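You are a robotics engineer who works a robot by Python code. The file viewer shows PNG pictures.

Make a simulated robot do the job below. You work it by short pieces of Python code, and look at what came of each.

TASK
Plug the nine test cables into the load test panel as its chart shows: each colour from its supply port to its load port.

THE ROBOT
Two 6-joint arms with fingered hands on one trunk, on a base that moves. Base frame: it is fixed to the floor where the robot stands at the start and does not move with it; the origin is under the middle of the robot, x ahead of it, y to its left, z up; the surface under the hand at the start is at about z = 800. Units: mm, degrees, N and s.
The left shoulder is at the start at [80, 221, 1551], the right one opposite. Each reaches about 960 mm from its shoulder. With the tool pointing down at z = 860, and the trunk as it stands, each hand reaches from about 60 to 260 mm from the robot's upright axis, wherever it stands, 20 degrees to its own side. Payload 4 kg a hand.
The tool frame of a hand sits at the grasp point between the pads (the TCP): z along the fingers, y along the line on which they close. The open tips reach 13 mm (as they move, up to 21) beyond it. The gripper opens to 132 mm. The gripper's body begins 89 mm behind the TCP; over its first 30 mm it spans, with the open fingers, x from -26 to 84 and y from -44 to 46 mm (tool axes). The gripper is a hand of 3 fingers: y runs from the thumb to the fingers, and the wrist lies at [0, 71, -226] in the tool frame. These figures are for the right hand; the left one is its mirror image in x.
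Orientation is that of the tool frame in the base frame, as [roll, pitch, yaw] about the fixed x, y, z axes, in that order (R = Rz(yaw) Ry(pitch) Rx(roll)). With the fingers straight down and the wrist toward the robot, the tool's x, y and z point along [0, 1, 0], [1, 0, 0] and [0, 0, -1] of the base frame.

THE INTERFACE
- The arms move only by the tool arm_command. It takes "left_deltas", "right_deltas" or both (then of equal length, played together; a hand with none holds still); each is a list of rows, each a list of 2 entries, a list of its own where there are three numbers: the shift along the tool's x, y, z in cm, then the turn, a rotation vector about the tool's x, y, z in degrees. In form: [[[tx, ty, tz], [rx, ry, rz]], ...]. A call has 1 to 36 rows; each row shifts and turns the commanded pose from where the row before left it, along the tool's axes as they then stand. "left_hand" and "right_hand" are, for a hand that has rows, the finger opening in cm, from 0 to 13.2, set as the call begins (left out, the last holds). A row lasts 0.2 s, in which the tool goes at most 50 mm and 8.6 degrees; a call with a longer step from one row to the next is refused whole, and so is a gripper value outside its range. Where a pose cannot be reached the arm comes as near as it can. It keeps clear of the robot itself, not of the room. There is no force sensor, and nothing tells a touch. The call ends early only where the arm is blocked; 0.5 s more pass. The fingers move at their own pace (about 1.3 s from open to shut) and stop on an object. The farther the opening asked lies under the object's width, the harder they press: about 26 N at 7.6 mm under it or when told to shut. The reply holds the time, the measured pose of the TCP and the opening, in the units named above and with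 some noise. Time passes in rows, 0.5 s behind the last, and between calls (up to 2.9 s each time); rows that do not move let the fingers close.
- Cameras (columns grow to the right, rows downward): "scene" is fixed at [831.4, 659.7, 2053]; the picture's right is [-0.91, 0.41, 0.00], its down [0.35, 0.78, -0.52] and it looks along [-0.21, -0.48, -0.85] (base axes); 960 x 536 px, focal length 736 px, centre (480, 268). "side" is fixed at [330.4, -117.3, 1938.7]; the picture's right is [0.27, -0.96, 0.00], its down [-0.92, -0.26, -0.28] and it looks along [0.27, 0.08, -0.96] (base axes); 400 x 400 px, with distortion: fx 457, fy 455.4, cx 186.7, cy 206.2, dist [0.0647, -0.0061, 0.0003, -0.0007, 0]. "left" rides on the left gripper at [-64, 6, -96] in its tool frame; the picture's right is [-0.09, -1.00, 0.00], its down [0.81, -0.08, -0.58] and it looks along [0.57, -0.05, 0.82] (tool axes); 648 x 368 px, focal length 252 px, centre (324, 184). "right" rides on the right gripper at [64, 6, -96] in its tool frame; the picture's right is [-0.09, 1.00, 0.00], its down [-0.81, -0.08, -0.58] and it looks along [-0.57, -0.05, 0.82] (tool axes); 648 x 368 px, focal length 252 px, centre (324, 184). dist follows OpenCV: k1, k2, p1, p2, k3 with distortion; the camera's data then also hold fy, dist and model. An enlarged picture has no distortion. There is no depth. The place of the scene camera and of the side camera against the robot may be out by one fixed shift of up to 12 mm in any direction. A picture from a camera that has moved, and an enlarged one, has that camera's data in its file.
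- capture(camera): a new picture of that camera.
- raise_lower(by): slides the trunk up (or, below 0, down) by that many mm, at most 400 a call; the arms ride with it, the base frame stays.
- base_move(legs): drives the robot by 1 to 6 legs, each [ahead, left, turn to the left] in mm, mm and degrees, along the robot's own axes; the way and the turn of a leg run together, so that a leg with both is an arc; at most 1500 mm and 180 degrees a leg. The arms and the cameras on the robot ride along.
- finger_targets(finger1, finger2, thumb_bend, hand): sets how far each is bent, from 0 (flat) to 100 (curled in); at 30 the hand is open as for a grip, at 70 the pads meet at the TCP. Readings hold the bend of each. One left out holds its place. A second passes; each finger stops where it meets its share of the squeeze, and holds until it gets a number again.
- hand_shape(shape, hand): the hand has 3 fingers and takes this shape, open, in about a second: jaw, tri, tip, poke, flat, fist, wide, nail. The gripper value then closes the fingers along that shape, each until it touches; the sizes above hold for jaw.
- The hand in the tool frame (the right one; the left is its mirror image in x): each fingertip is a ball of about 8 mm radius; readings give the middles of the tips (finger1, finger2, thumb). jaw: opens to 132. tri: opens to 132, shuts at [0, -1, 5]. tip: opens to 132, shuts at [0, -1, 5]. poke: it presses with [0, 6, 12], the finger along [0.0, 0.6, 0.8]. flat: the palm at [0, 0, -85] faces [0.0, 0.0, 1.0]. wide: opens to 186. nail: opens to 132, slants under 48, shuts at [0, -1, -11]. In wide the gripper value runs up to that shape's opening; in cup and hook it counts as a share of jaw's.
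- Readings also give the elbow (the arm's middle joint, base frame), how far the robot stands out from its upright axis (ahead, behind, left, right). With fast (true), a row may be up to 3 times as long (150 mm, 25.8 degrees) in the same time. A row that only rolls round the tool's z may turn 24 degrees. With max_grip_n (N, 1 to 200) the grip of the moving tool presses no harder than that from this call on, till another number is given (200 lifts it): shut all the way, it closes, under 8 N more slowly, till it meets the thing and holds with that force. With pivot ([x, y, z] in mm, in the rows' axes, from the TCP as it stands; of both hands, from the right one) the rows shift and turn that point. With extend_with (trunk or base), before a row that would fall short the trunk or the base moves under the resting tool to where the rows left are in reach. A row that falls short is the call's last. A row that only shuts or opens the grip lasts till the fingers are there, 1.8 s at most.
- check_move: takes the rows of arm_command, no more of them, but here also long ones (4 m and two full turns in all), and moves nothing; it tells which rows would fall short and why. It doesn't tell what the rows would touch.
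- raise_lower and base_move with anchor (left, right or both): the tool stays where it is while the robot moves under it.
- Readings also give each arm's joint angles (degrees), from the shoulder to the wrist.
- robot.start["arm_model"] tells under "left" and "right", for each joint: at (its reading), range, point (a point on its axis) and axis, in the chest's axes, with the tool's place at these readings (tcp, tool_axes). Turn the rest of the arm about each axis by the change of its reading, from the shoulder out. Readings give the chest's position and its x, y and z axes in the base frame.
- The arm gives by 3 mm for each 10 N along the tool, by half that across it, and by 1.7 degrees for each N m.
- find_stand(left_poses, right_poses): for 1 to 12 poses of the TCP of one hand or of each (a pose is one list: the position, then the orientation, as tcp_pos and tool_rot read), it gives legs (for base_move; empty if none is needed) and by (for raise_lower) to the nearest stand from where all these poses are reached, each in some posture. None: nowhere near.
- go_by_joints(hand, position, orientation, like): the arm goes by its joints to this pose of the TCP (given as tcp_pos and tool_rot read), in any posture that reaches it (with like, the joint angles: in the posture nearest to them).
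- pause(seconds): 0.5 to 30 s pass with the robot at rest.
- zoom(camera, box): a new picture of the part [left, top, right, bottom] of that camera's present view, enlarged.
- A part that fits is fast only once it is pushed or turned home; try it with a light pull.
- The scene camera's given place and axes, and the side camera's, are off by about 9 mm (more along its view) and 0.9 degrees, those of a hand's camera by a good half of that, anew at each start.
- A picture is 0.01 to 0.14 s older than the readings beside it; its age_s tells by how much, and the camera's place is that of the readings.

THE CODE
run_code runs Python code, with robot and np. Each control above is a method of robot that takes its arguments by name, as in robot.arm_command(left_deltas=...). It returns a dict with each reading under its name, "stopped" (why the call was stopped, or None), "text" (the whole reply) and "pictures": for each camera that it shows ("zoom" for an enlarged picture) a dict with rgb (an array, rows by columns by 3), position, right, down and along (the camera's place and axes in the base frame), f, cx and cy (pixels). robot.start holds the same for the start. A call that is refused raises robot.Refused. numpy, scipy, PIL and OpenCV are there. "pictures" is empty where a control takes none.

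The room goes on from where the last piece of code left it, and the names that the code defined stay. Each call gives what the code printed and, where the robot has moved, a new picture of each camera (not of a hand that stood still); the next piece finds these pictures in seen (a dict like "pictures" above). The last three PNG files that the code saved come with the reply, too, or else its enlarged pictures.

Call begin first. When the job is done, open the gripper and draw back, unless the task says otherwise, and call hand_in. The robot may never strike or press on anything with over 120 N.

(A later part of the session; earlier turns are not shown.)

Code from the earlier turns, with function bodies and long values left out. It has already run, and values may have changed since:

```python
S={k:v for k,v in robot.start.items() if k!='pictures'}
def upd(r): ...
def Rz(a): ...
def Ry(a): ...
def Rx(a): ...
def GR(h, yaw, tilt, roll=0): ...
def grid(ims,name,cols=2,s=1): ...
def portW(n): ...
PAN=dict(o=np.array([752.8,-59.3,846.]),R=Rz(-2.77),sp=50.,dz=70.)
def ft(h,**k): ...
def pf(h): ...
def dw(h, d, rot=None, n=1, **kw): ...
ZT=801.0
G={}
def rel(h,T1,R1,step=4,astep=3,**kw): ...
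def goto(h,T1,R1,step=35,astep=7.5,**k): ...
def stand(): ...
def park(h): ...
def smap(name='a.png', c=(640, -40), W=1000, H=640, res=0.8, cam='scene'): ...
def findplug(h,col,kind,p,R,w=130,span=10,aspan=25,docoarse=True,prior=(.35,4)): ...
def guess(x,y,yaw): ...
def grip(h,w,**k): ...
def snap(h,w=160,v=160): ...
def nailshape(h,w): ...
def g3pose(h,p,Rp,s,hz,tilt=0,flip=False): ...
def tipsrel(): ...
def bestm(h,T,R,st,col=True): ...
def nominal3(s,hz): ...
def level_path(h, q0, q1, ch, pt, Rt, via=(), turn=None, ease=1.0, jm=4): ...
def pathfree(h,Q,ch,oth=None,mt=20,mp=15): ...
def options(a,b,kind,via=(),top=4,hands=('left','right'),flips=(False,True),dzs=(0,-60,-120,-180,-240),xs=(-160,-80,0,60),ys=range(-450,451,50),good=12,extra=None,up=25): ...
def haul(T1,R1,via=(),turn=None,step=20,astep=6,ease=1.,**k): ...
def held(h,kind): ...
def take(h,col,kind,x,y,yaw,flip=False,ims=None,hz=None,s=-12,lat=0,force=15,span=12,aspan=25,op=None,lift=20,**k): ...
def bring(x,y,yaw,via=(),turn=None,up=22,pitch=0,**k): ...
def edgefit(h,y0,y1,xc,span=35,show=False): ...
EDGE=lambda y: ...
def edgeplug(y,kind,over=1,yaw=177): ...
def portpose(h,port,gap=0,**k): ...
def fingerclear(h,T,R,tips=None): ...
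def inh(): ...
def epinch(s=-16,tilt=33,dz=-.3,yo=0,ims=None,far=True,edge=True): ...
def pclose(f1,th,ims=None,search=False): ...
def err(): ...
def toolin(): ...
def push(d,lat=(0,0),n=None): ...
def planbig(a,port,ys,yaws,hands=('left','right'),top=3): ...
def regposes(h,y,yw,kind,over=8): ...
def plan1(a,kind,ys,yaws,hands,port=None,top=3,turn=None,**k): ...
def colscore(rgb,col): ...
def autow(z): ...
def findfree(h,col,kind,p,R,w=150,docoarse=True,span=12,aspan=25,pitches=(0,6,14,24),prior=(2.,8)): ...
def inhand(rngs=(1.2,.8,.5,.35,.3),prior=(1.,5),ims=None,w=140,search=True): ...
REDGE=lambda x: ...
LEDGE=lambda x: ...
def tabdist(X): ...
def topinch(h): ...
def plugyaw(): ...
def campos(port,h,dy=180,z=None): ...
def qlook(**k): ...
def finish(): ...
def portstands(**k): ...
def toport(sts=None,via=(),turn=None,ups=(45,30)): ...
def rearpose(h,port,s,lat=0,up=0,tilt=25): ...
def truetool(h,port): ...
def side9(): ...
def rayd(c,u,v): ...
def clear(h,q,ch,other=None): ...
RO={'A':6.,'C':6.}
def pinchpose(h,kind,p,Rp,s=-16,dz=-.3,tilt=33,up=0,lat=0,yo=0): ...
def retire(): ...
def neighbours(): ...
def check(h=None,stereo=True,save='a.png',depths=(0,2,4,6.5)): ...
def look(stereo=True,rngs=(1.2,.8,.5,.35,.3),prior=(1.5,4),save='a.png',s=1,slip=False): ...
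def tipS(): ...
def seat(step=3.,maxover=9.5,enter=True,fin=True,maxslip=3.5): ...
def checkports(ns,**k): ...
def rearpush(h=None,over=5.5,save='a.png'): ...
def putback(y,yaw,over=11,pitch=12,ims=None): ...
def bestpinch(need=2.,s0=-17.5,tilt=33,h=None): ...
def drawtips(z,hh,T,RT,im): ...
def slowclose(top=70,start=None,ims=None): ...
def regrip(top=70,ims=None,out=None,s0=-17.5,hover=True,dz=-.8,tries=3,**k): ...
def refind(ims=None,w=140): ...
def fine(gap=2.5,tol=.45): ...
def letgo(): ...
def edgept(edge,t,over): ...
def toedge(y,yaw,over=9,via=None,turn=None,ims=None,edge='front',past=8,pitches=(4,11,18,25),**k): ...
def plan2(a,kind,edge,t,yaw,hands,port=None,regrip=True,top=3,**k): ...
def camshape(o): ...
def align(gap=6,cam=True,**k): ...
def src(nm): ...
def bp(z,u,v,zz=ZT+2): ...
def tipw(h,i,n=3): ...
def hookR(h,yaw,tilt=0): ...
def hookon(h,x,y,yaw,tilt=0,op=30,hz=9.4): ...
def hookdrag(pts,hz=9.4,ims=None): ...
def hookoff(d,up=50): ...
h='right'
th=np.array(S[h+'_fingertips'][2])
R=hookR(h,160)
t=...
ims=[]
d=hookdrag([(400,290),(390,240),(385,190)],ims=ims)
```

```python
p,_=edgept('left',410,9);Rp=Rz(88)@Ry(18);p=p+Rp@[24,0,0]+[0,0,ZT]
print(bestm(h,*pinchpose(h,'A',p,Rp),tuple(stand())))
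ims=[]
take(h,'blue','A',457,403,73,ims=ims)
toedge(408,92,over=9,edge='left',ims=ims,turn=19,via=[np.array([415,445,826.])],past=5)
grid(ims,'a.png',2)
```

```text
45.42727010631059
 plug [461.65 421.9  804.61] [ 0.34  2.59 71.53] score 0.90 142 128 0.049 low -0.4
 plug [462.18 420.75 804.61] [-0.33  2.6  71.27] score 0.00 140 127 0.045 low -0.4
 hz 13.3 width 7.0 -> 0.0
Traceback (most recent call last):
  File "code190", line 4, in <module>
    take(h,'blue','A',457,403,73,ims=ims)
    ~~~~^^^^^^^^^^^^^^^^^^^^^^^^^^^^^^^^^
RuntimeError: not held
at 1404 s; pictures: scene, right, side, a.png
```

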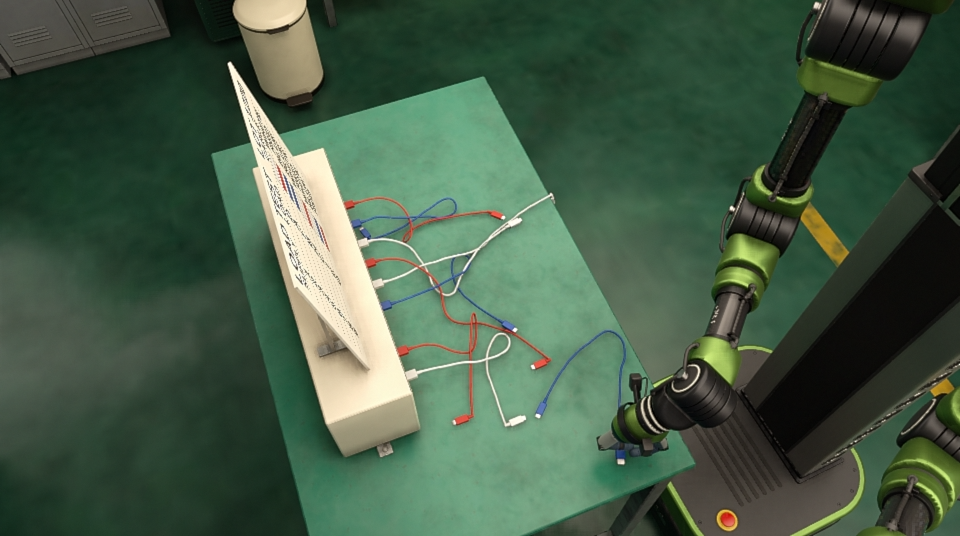

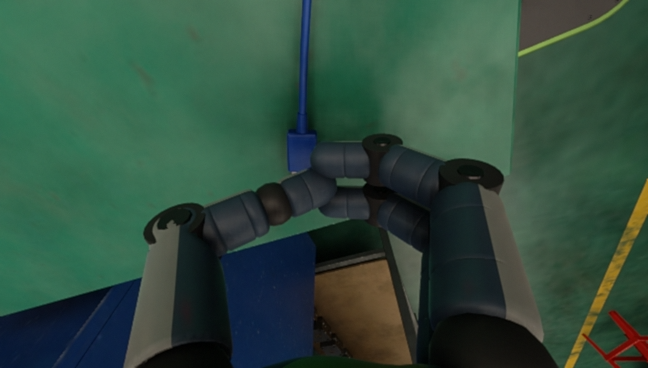

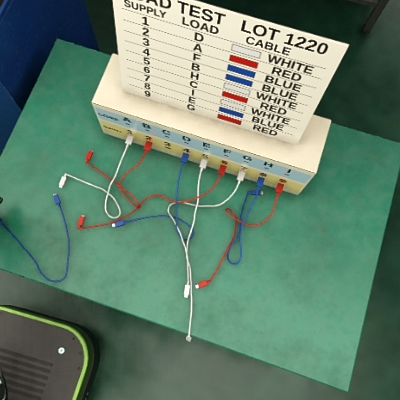

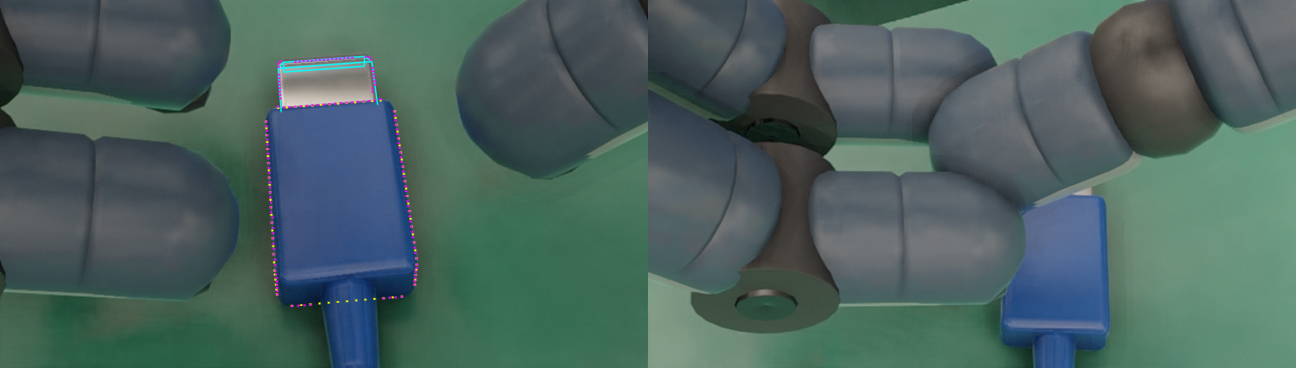

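```python
ims=[]
take(h,'blue','A',468,408,70,ims=ims,hz=12.5)
toedge(408,92,over=9,edge='left',ims=ims,turn=22,via=[np.array([415,445,826.])],past=5)
grid(ims,'a.png',2)
```

```text
plug [475.37 416.02 805.2 ] [-0.3  -0.3  62.87] score 0.92 142 139 0.035 low 0.1
 plug [474.36 415.79 804.3 ] [ 0.11 -0.18 62.89] score 0.00 142 132 0.042 low -0.7
 hz 13.1 width 7.6 -> 0.0
Traceback (most recent call last):
  File "code191", line 2, in <module>
    take(h,'blue','A',468,408,70,ims=ims,hz=12.5)
    ~~~~^^^^^^^^^^^^^^^^^^^^^^^^^^^^^^^^^^^^^^^^^
RuntimeError: not held
at 1414 s; pictures: scene, right, side, a.png
```

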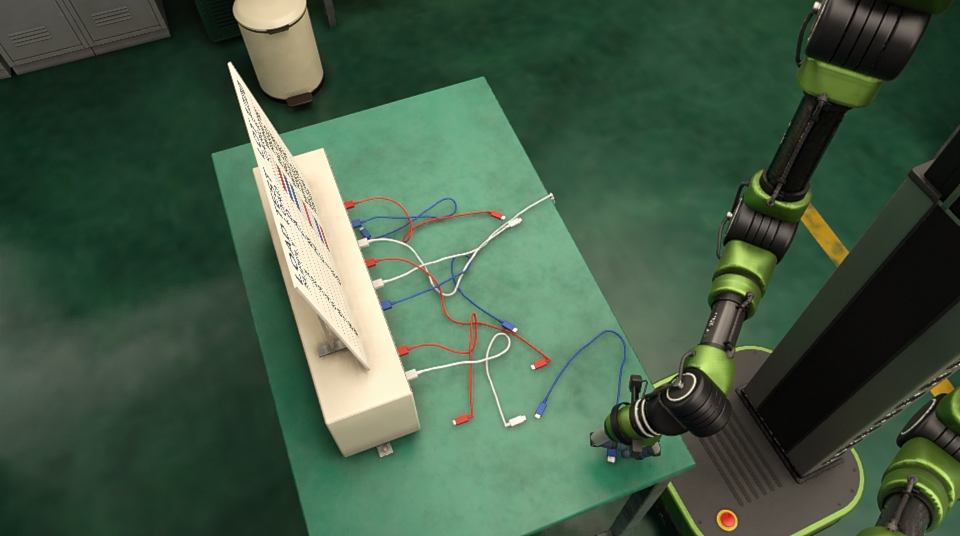

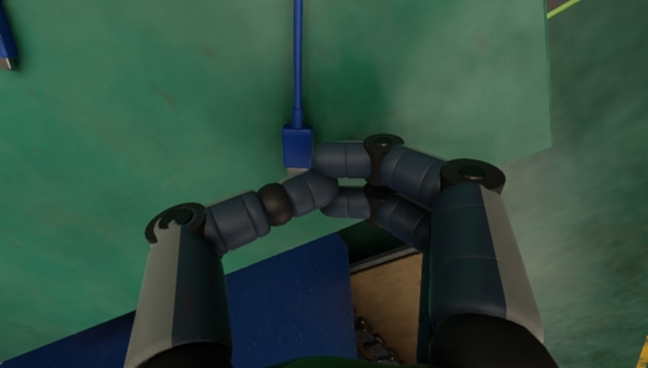

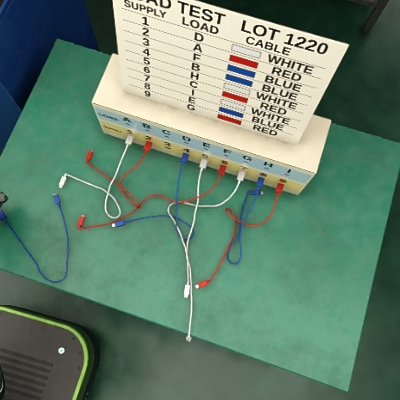

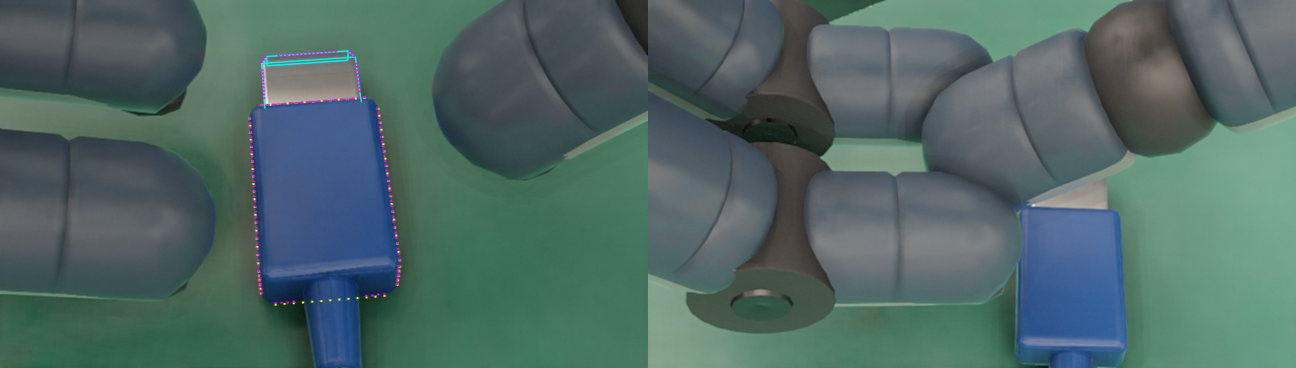

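```python
grip(h,24,max_grip_n=200)
p,Rp=guess(488,403,58);T,R=g3pose(h,p,Rp,-14,40,0,False);goto(h,T,R)
findplug(h,'blue','A',p,Rp,span=12,aspan=25,w=150);G.update(tilt=0,flip=False)
rel(h,*g3pose(h,G['p'],G['R'],-12,21,0,False),step=12,astep=5)
findplug(h,'blue','A',G['p'],G['R'],docoarse=False,w=150)
rel(h,*g3pose(h,G['p'],G['R'],-12,11.5,0,False),step=3)
ims=[];ims.append(findfree(h,'blue','A',G['p'],G['R'],docoarse=False));inh();tipsrel()
grip(h,0,max_grip_n=5);pf(h);ims.append(snap(h,180,175))
dw(h,[0,0,4],n=2);pf(h);ims.append(snap(h,180,175))
dw(h,[0,0,4],n=2);pf(h);ims.append(snap(h,180,175))
grid(ims,'a.png',2)
```

```text
plug [487.62 405.02 805.31] [-0.08 -0.09 54.86] score 0.81 131 130 0.037 low 0.3
 plug [487.34 404.44 804.63] [ 0.44 -0.39 54.87] score 0.00 142 133 0.038 low -0.5
 plug [487.   405.4  805.37] [ 0.32  0.12 54.89] 141 138 0.045 rear: beyond edge 0.0, above table 4.4
 tips in plug frame [-24.6   20.79   7.88] [-0.69 21.69  7.69] [-12.77 -20.35   9.25] [68.0, 68.0, 48.0]
[73.0, 73.0, 55.0] [[12.0, 12.7, -11.6], [-11.8, 11.5, -12.0], [0.0, -13.0, -13.2]] 10.0 nail
[73.0, 73.0, 55.0] [[12.0, 12.7, -11.6], [-11.8, 11.8, -11.0], [-0.5, -11.9, -13.0]] 8.4 nail
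[73.0, 73.0, 56.0] [[12.0, 12.7, -11.6], [-11.8, 11.8, -11.0], [0.4, -10.7, -13.0]] 6.5 nail
at 1421 s; pictures: scene, right, side, a.png
```

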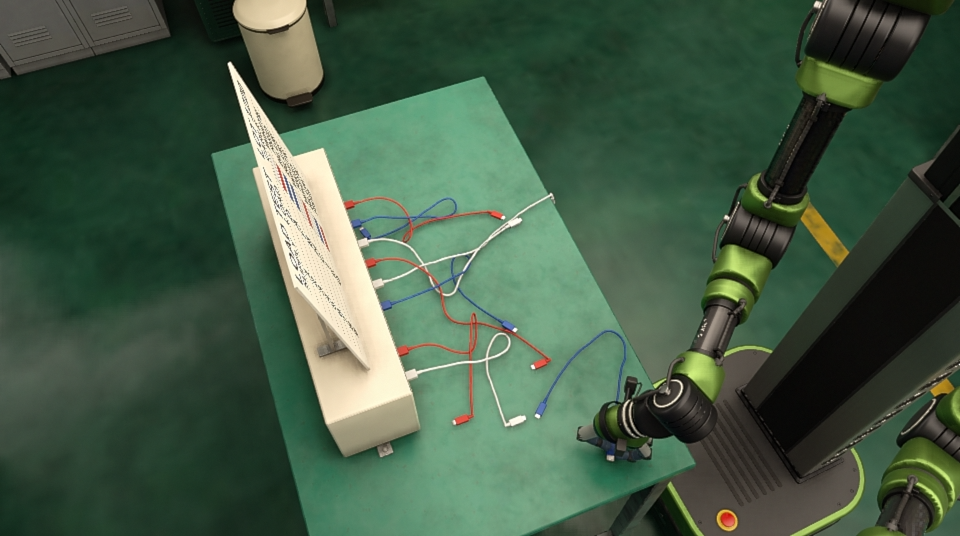

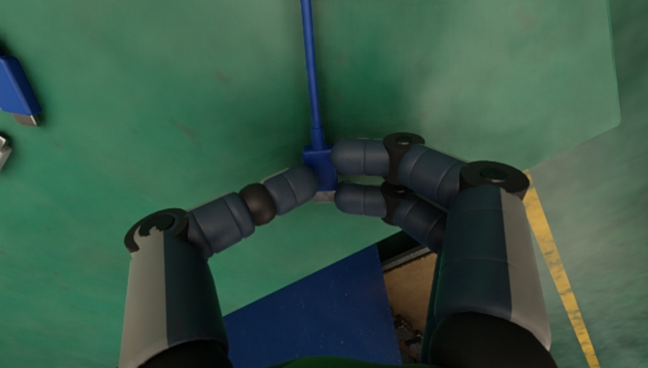

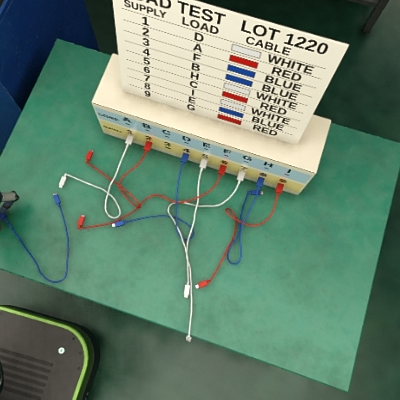

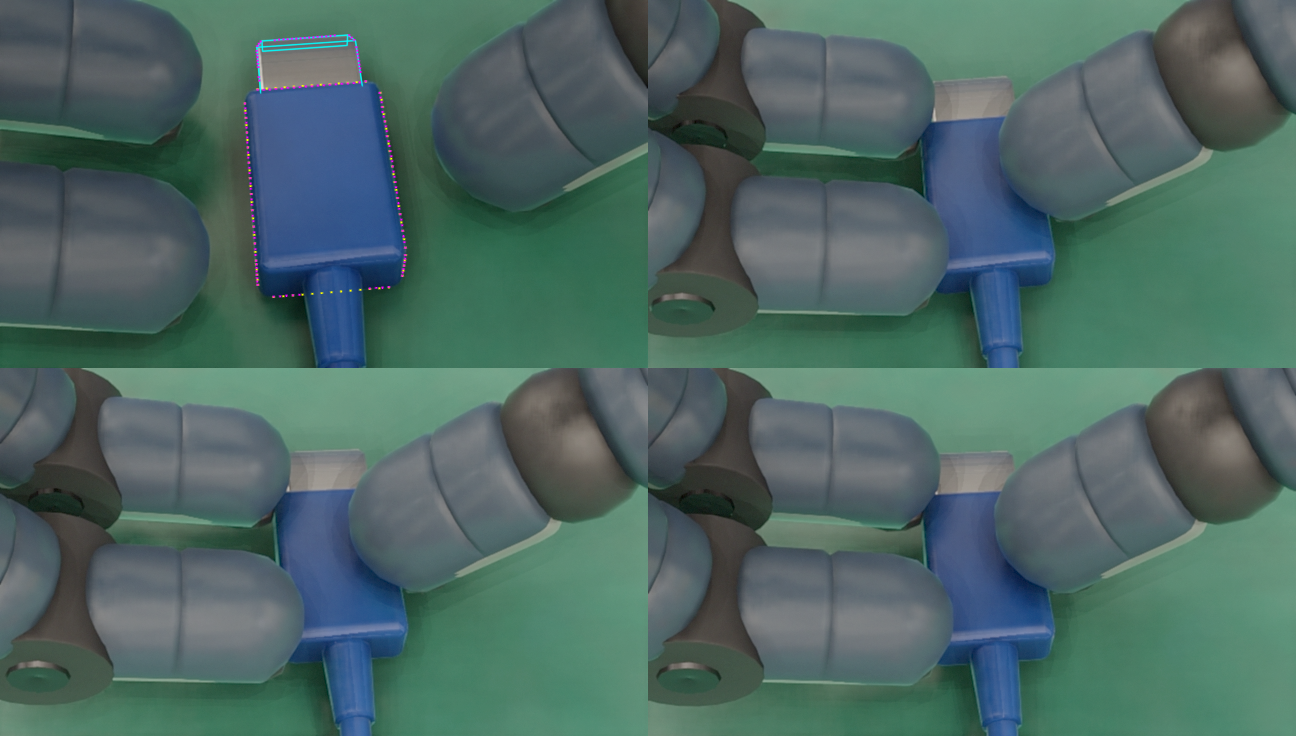

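```python
nominal3(-12,12.3);ims=[]
dw(h,[0,0,10],n=2);print(held(h,'A'))
toedge(408,92,over=9,edge='left',ims=ims,turn=37,via=[np.array([425,435,826.])],past=5)
grid(ims,'a.png',1)
```

```text
6.4
 width 6.4
 plug [415.28 506.86 790.91] [-3.05 18.4  78.36] 138 134 0.039 rear: beyond edge 12.5, above table -2.5
 best pinch L (-17.5, -6, 5.5) R (-17.5, 6, 4.5)
at 1430 s; pictures: scene, right, side, a.png
```

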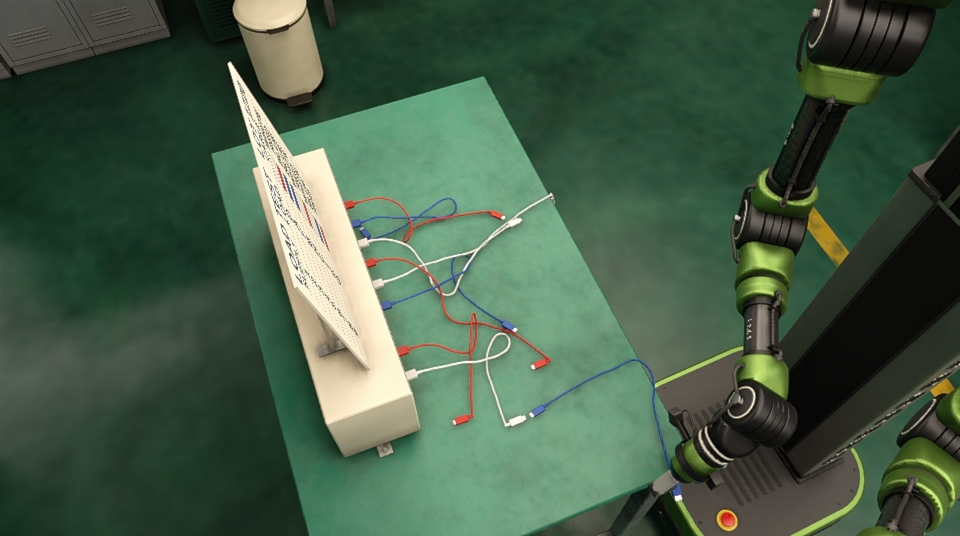

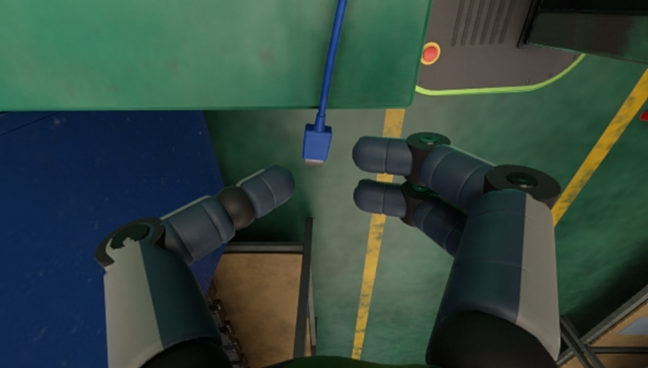

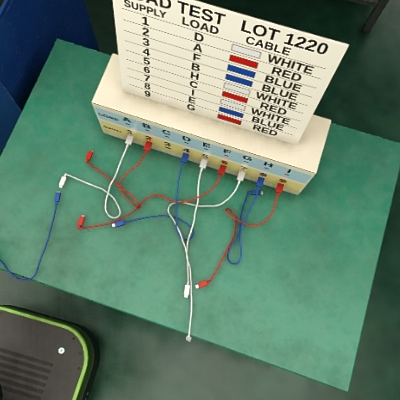

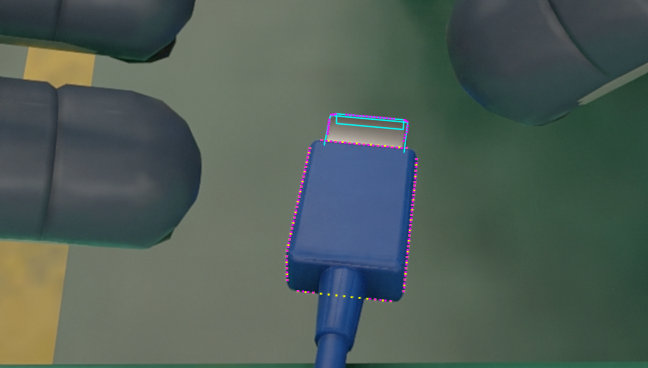

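```python
ims=regrip(top=69,out=G['out'])
G['port']='3';neighbours()
grid(ims,'a.png',2)
```

```text
plug [414.07 505.65 792.3 ] [-3.01 18.7  78.31] 118 118 0.028 rear: beyond edge 11.2, above table -1.0
 pinch at -17.5 6 4.5
 finger clearance [10.05  4.59]
 plug [415.54 505.06 792.94] [-2.98 18.58 78.42] 105 105 0.042 rear: beyond edge 10.7, above table -0.4
 err [-0.27 -0.59  0.53]
 tips in plug frame [-18.07  19.98  -3.11] [-17.   -18.94   0.69] [64.0, 100.0, 64.0]
 gaps [18.2, 14.2, 13.7, 12.4] [65.0, 100.0, 69.0] [[11.2, 14.7, 7.3], [-11.8, -20.9, -43.5], [-0.2, -10.1, 4.1]] 12.4 fingers
 fit 82 79 turn in hand [-17.    2.1   0.5] hand tilt 35 tips [[-17.3, 13.8, -0.1], [-15.9, -13.5, -2.3]]
 fit 84 78 turn in hand [ 0.2 -1.9 -0.1] hand tilt 33 tips [[-17.2, 13.9, -0.2], [-15.7, -13.5, -2.3]]
[65.0, 100.0, 69.0] [[11.2, 14.7, 7.3], [-11.8, -20.9, -43.5], [-0.2, -10.1, 4.1]] 12.4 fingers
 thumb line in port frame [[-16.0, -14.0, -2.0], [-25.0, -26.0, 3.0], [-34.0, -38.0, 8.0], [-52.0, -59.0, 22.0]]
at 1447 s; pictures: scene, right, side, a.png
```

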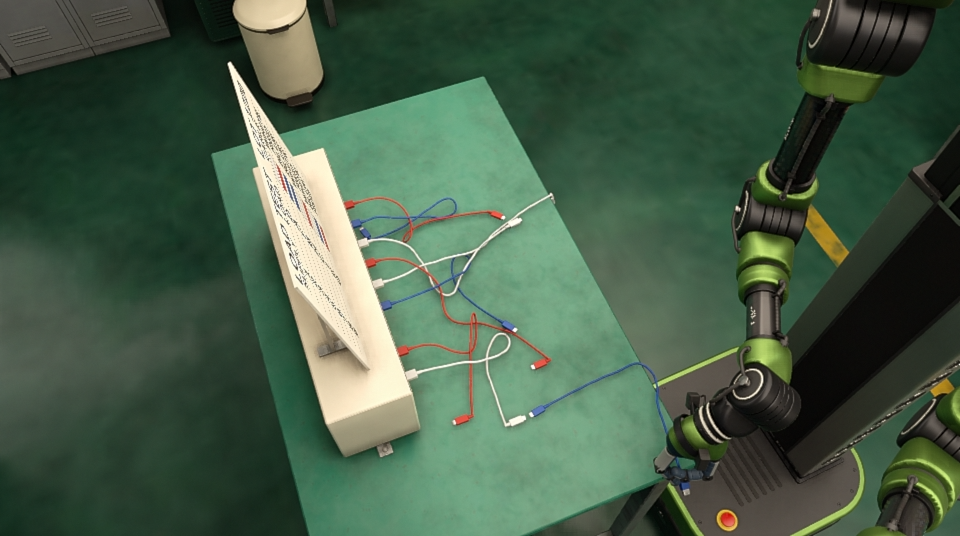

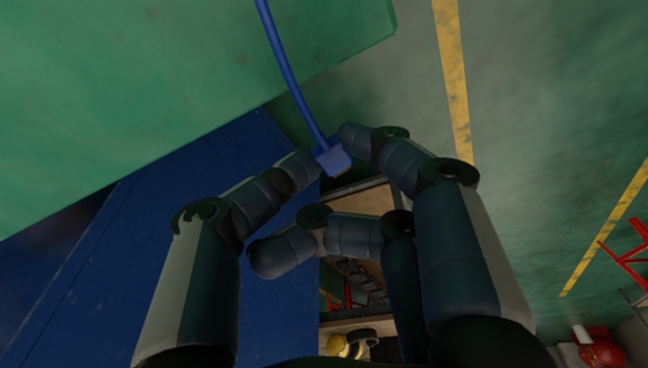

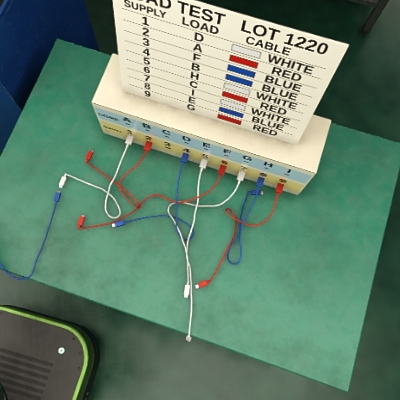

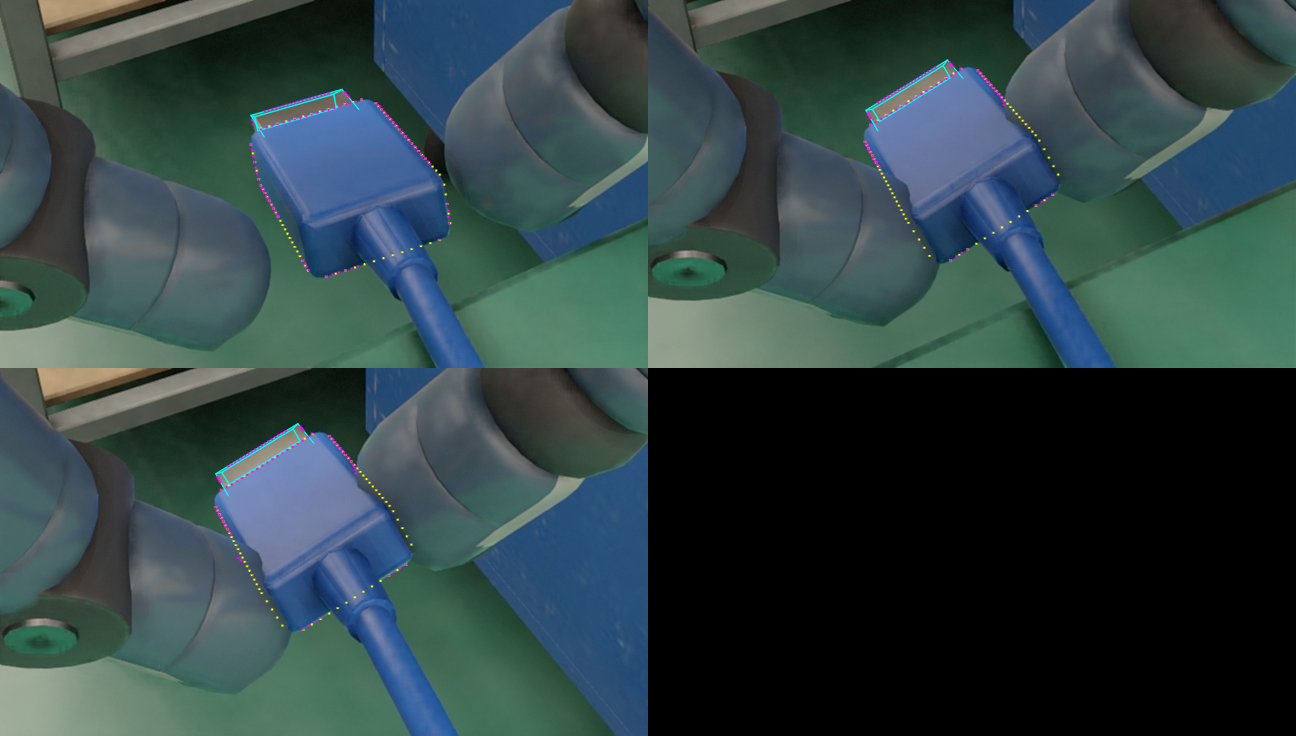

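```python
toport(turn=-81,via=[np.array([500,430,870.])])
align()
```

```text
to stand (np.float64(5.0), np.float64(400.0), np.float64(-0.0), np.float64(-138.0))
 fit 79 69 0.044 shift in hand [ 2.14  0.03 -1.19] [-0.54  0.02 -0.73] hand tilt 33
 tips in plug frame [-19.48  13.56   1.11] [-18.95 -13.37  -0.41] [65.0, 100.0, 69.0]
[65.0, 100.0, 69.0] [[11.2, 14.7, 7.3], [-11.8, -20.9, -43.5], [0.6, -9.7, 2.8]] 12.4 fingers
 fit 150 90 0.053 shift in hand [-1.1  -0.03  0.7 ] [0.48 0.28 1.3 ] 
 tip rel. port (in,left,up) [-38.3    0.42   3.82] rpy [0.31 0.65 0.76]
 fit 133 96 0.054 shift in hand [ 0.02 -0.05 -0.09] [-0.32 -0.01  0.74] 
 tip rel. port (in,left,up) [-11.32  -0.34   0.  ] rpy [-0.7  -0.    0.51]
 fit 128 99 0.054 shift in hand [0.15 0.05 0.03] [ 0.86 -0.07  0.21] 
 tip rel. port (in,left,up) [-6.99  0.42  0.07] rpy [ 0.83 -0.14  0.21]
at 1464 s; pictures: scene, right, left, side, a.png
```

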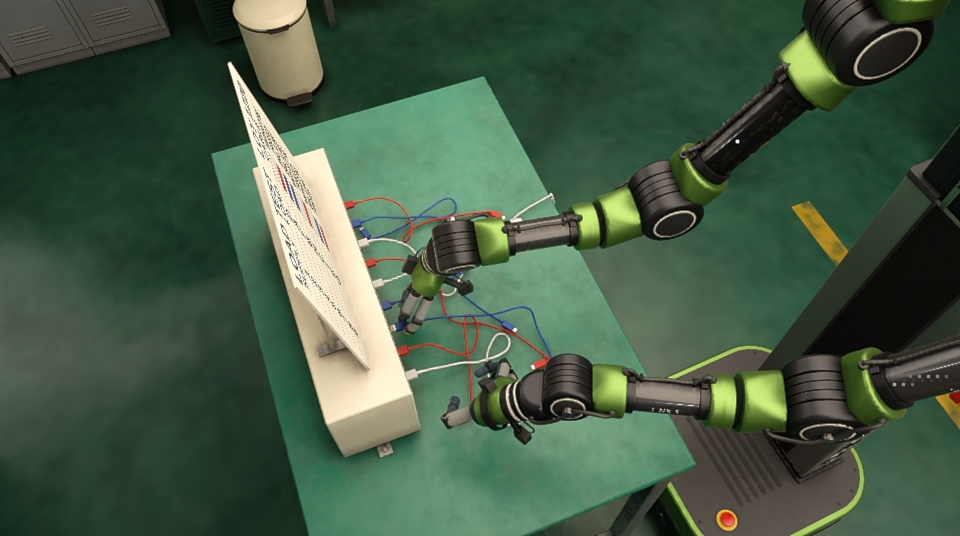

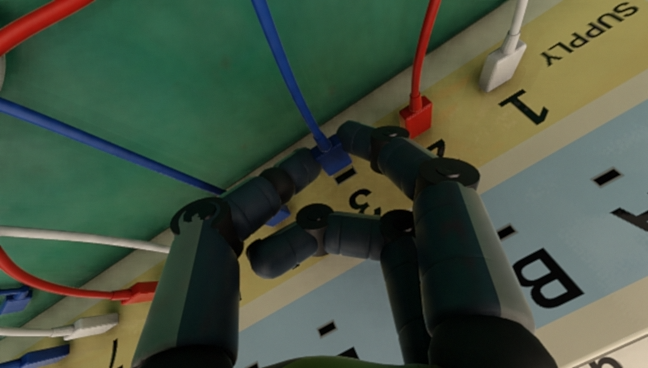

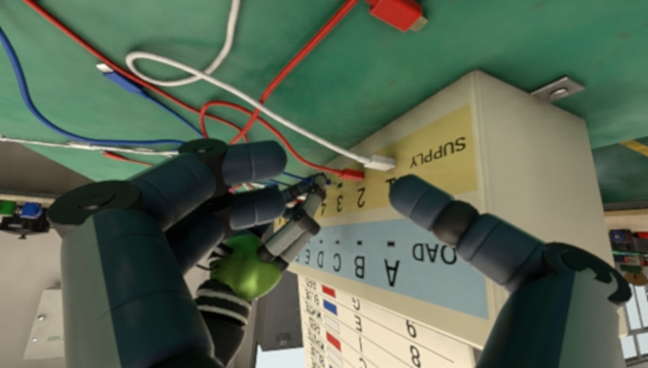

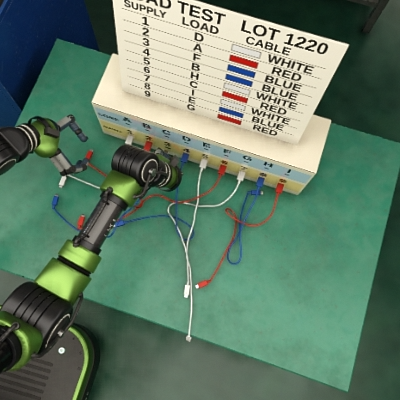

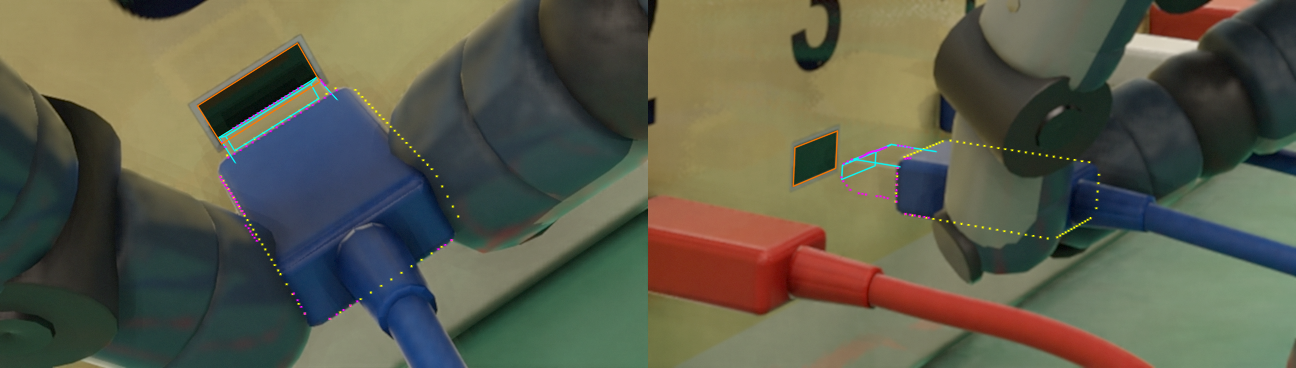

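```python
ok=fine()
print(ok)
if ok: print(seat())
```

```text
fine [-1.5  -0.03 -0.05] [0.56 0.1  0.62]
True
 mouth [0.41 0.3  0.12] [-0.47  0.17 -0.3 ]
 cum 3.0 over 1.5 tip [ 1.56 -0.09  0.1 ] rpy [-0.64 -0.68 -0.61] inl 71 pinch s -17.9
 cum 6.0 over 3.0 tip [ 2.79 -0.42 -0.36] rpy [-0.88  1.02 -1.16] inl 52 pinch s -17.6
 cum 9.0 over 2.4 tip [ 4.61 -0.55 -0.62] rpy [ 1.26 -2.72  3.5 ] inl 49 pinch s -16.8
 cum 12.0 over 5.0 tip [ 4.26  0.11 -0.24] rpy [ 1.22 -2.06  3.18] inl 49 pinch s -15.5
 cum 15.0 over 4.9 tip [ 4.73  1.07 -0.73] rpy [-1.66 -0.09  4.9 ] inl 48 pinch s -14.0
stop: look at it; slip 5.8
False
at 1470 s; pictures: scene, right, side, a.png
```

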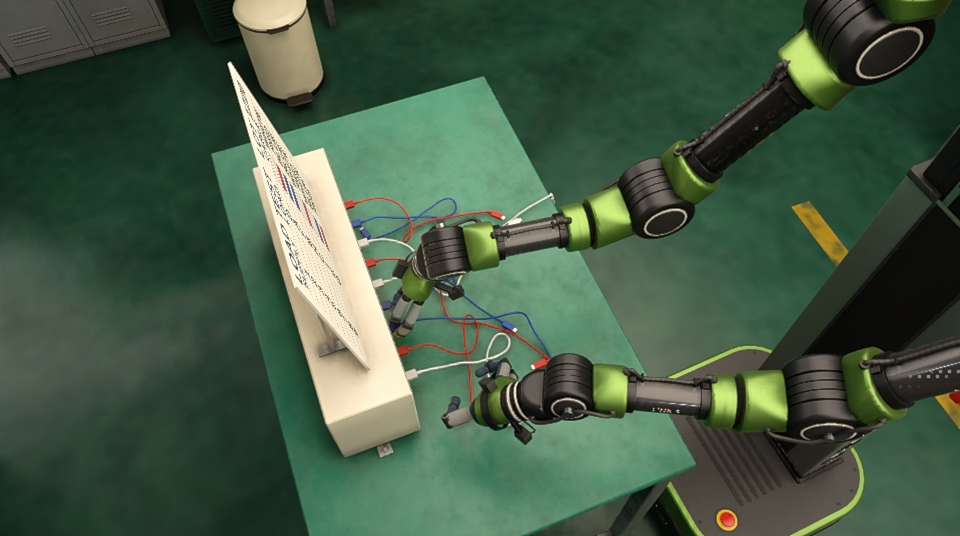

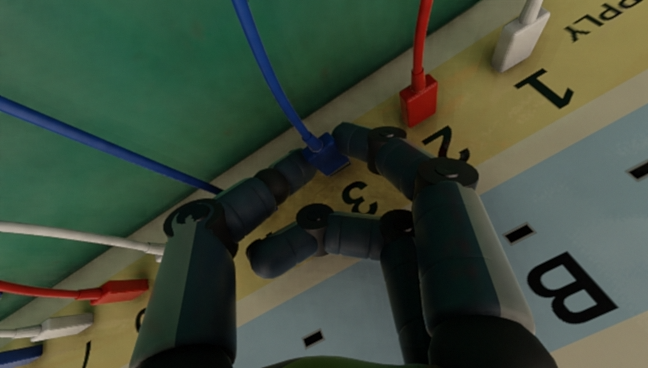

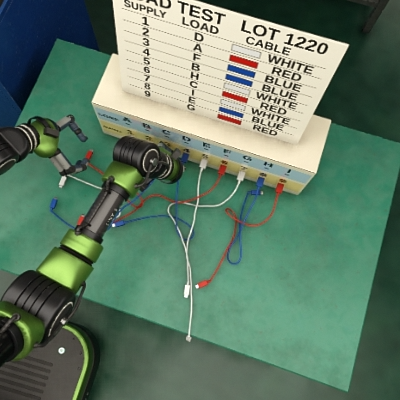

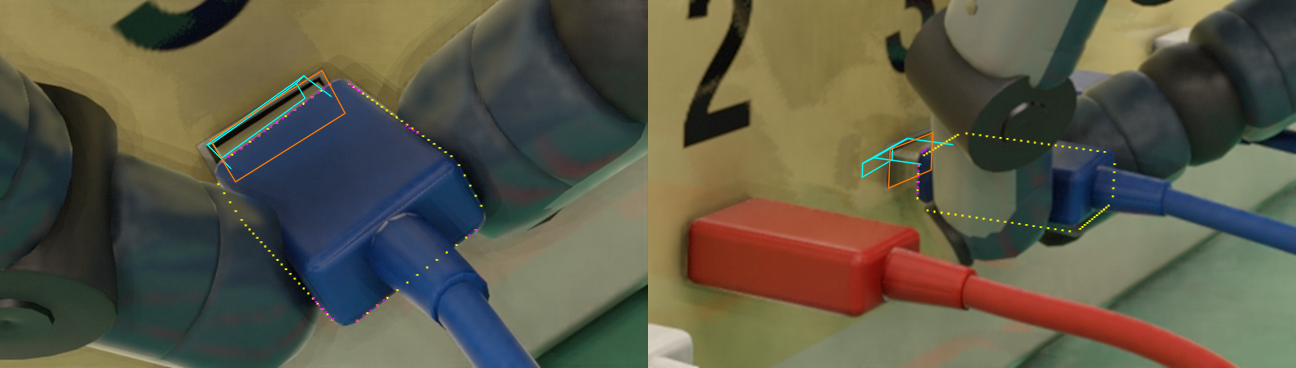

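```python
print(np.round(tipS(),1))
push(-3.5,(1.3,0),n=3);qlook(rngs=(2,1.2,.8,.5,.35,.3),slip=True);print(err(),np.round(tipS(),1));pf(h)
ft(h,finger1=70,thumb_bend=70);upd(robot.pause(seconds=.5));pf(h)
qlook(rngs=(2,1.2,.8,.5,.35,.3),slip=True);print(err(),np.round(tipS(),1))
```

```text
[[-13.8  14.2  -0.9]
 [-14.2 -14.9  -3.4]]
(array([ 4.55,  1.11, -0.25]), array([-2.2 ,  1.61,  1.57])) [[-13.3  13.9  -1.6]
 [-14.3 -14.5  -2.4]]
[66.0, 100.0, 68.0] [[12.2, 14.0, 7.5], [-11.8, -20.9, -43.5], [0.0, -11.1, 2.0]] 12.4 fingers
[65.0, 100.0, 70.0] [[12.5, 15.3, 8.2], [-11.8, -20.9, -43.5], [0.2, -10.3, 5.4]] 13.0 fingers
(array([ 4.94,  1.81, -0.28]), array([1.42, 0.64, 1.93])) [[-13.3  14.4  -1.9]
 [-13.  -14.1  -3.2]]
at 1472 s; pictures: scene, side, a.png
```

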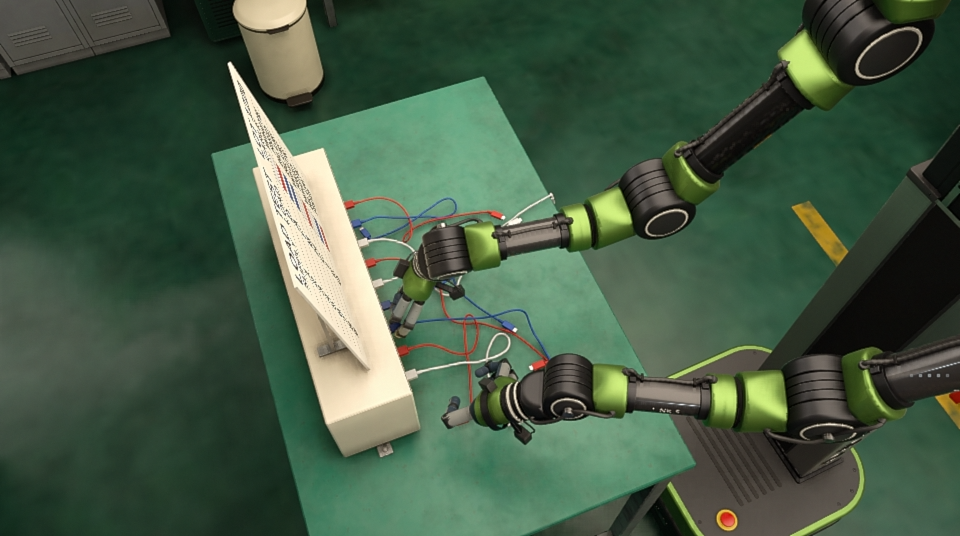

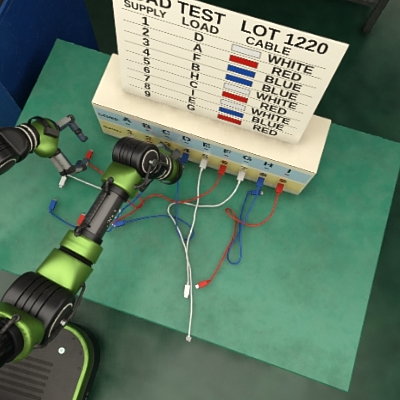

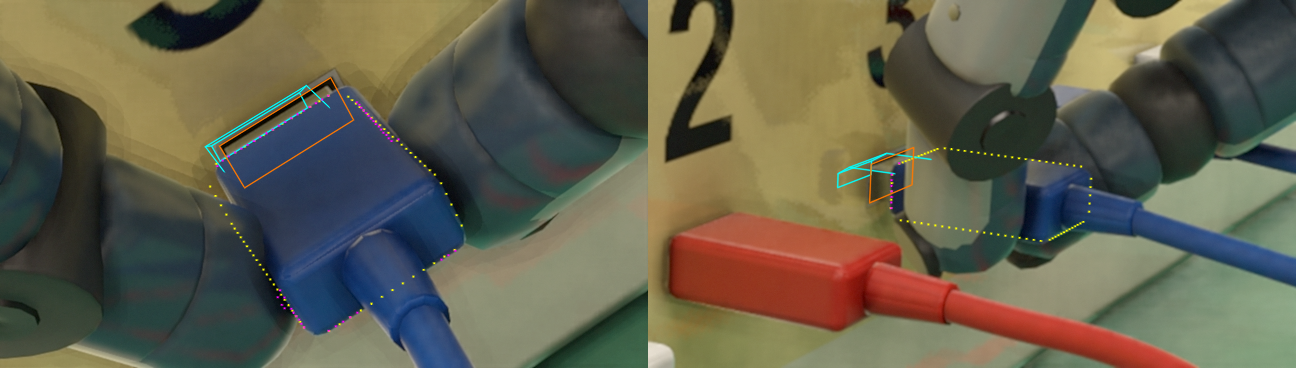

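```python
push(-1.,n=2)
ft(h,finger1=63,thumb_bend=66);pf(h)
push(-5,(0,1.2),n=4)
ims=check(save=None,depths=(3,4.5,6));inh();print(np.round(tipS(),1))
grid(ims,'a.png',2)
```

```text
[63.0, 100.0, 68.0] [[13.1, 18.1, 6.1], [-11.8, -20.9, -43.5], [-0.6, -14.3, 4.7]] 20.1 fingers
 port 3 free fit 74 59 0.05 tip rel. port (in,left,up) [ 5.18  0.46 -0.29] rpy [0.15 0.49 0.38]
[[-18.   18.5   3.2]
 [-16.8 -17.6  -2.9]]
at 1475 s; pictures: scene, right, side, a.png
```

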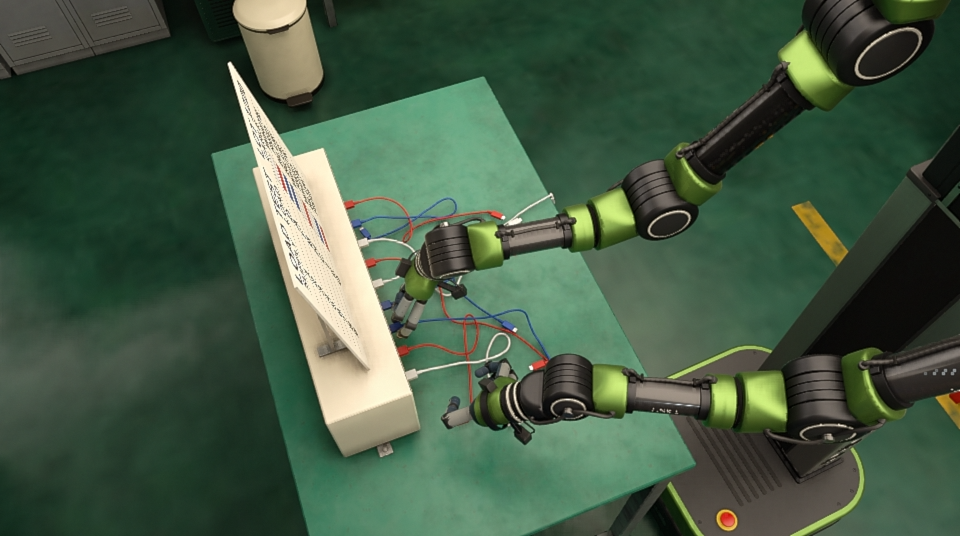

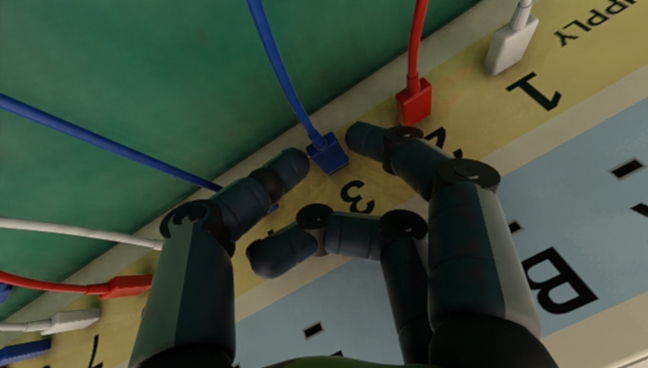

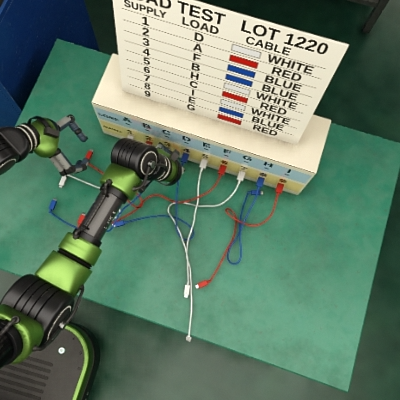

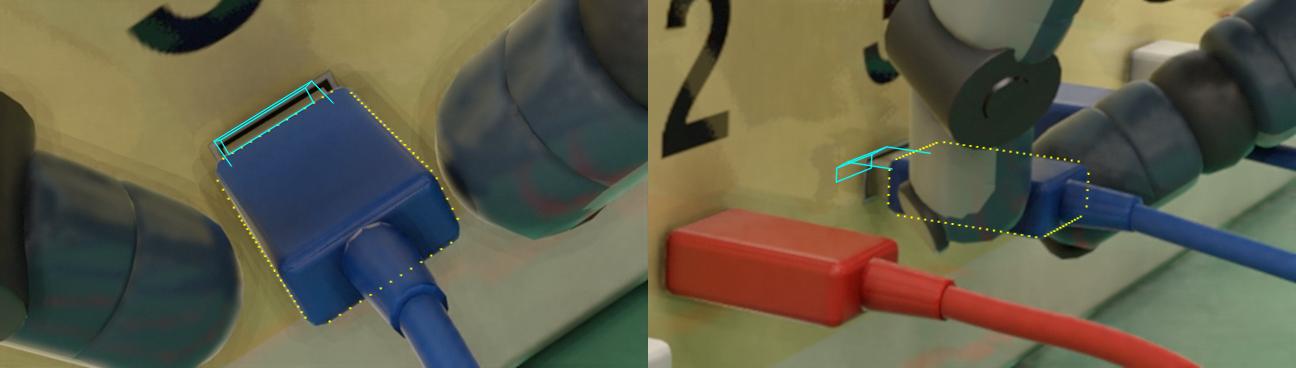

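```python
RO['A']=0.
Pp,Rp=portW('3')+PAN['R']@[5.0-9,0,0],PAN['R'].copy()
rel(h,*pinchpose(h,'A',Pp,Rp,s=-18,dz=-.5,yo=4),step=2,astep=2);RO['A']=6.
ft(h,finger1=65,thumb_bend=66)
ims=check(save=None,depths=(3,4.5,6));inh();print(np.round(tipS(),1))
t=tipS().mean(0);push(0,(-t[1],-t[2]-.3),n=2)
for b in(66,67,68,69,70):
    ft(h,finger1=b,thumb_bend=b);upd(robot.pause(seconds=.5));print(b,S[h+'_grip_width'],end='; ')
    if S[h+'_grip_width']<10.5: break
ims+=check(save=None,depths=(3,4.5,6));inh();print(np.round(tipS(),1))
grid(ims,'a.png',2)
```

```text
port 3 free fit 63 46 0.051 tip rel. port (in,left,up) [ 5.65 -2.77 -0.38] rpy [-2.26 -0.28 -5.2 ]
[[-20.5  18.5  -0.1]
 [-16.2 -15.4  -1.3]]
66 17.6; 67 14.4; 68 13.2; 69 12.4; 70 12.3;  port 3 free fit 52 45 0.018 tip rel. port (in,left,up) [ 4.75 -0.04 -0.16] rpy [-3.3  -0.37 -1.8 ]
[[-18.9  13.   -1.4]
 [-16.7 -13.1  -0.2]]
at 1486 s; pictures: scene, right, side, a.png
```

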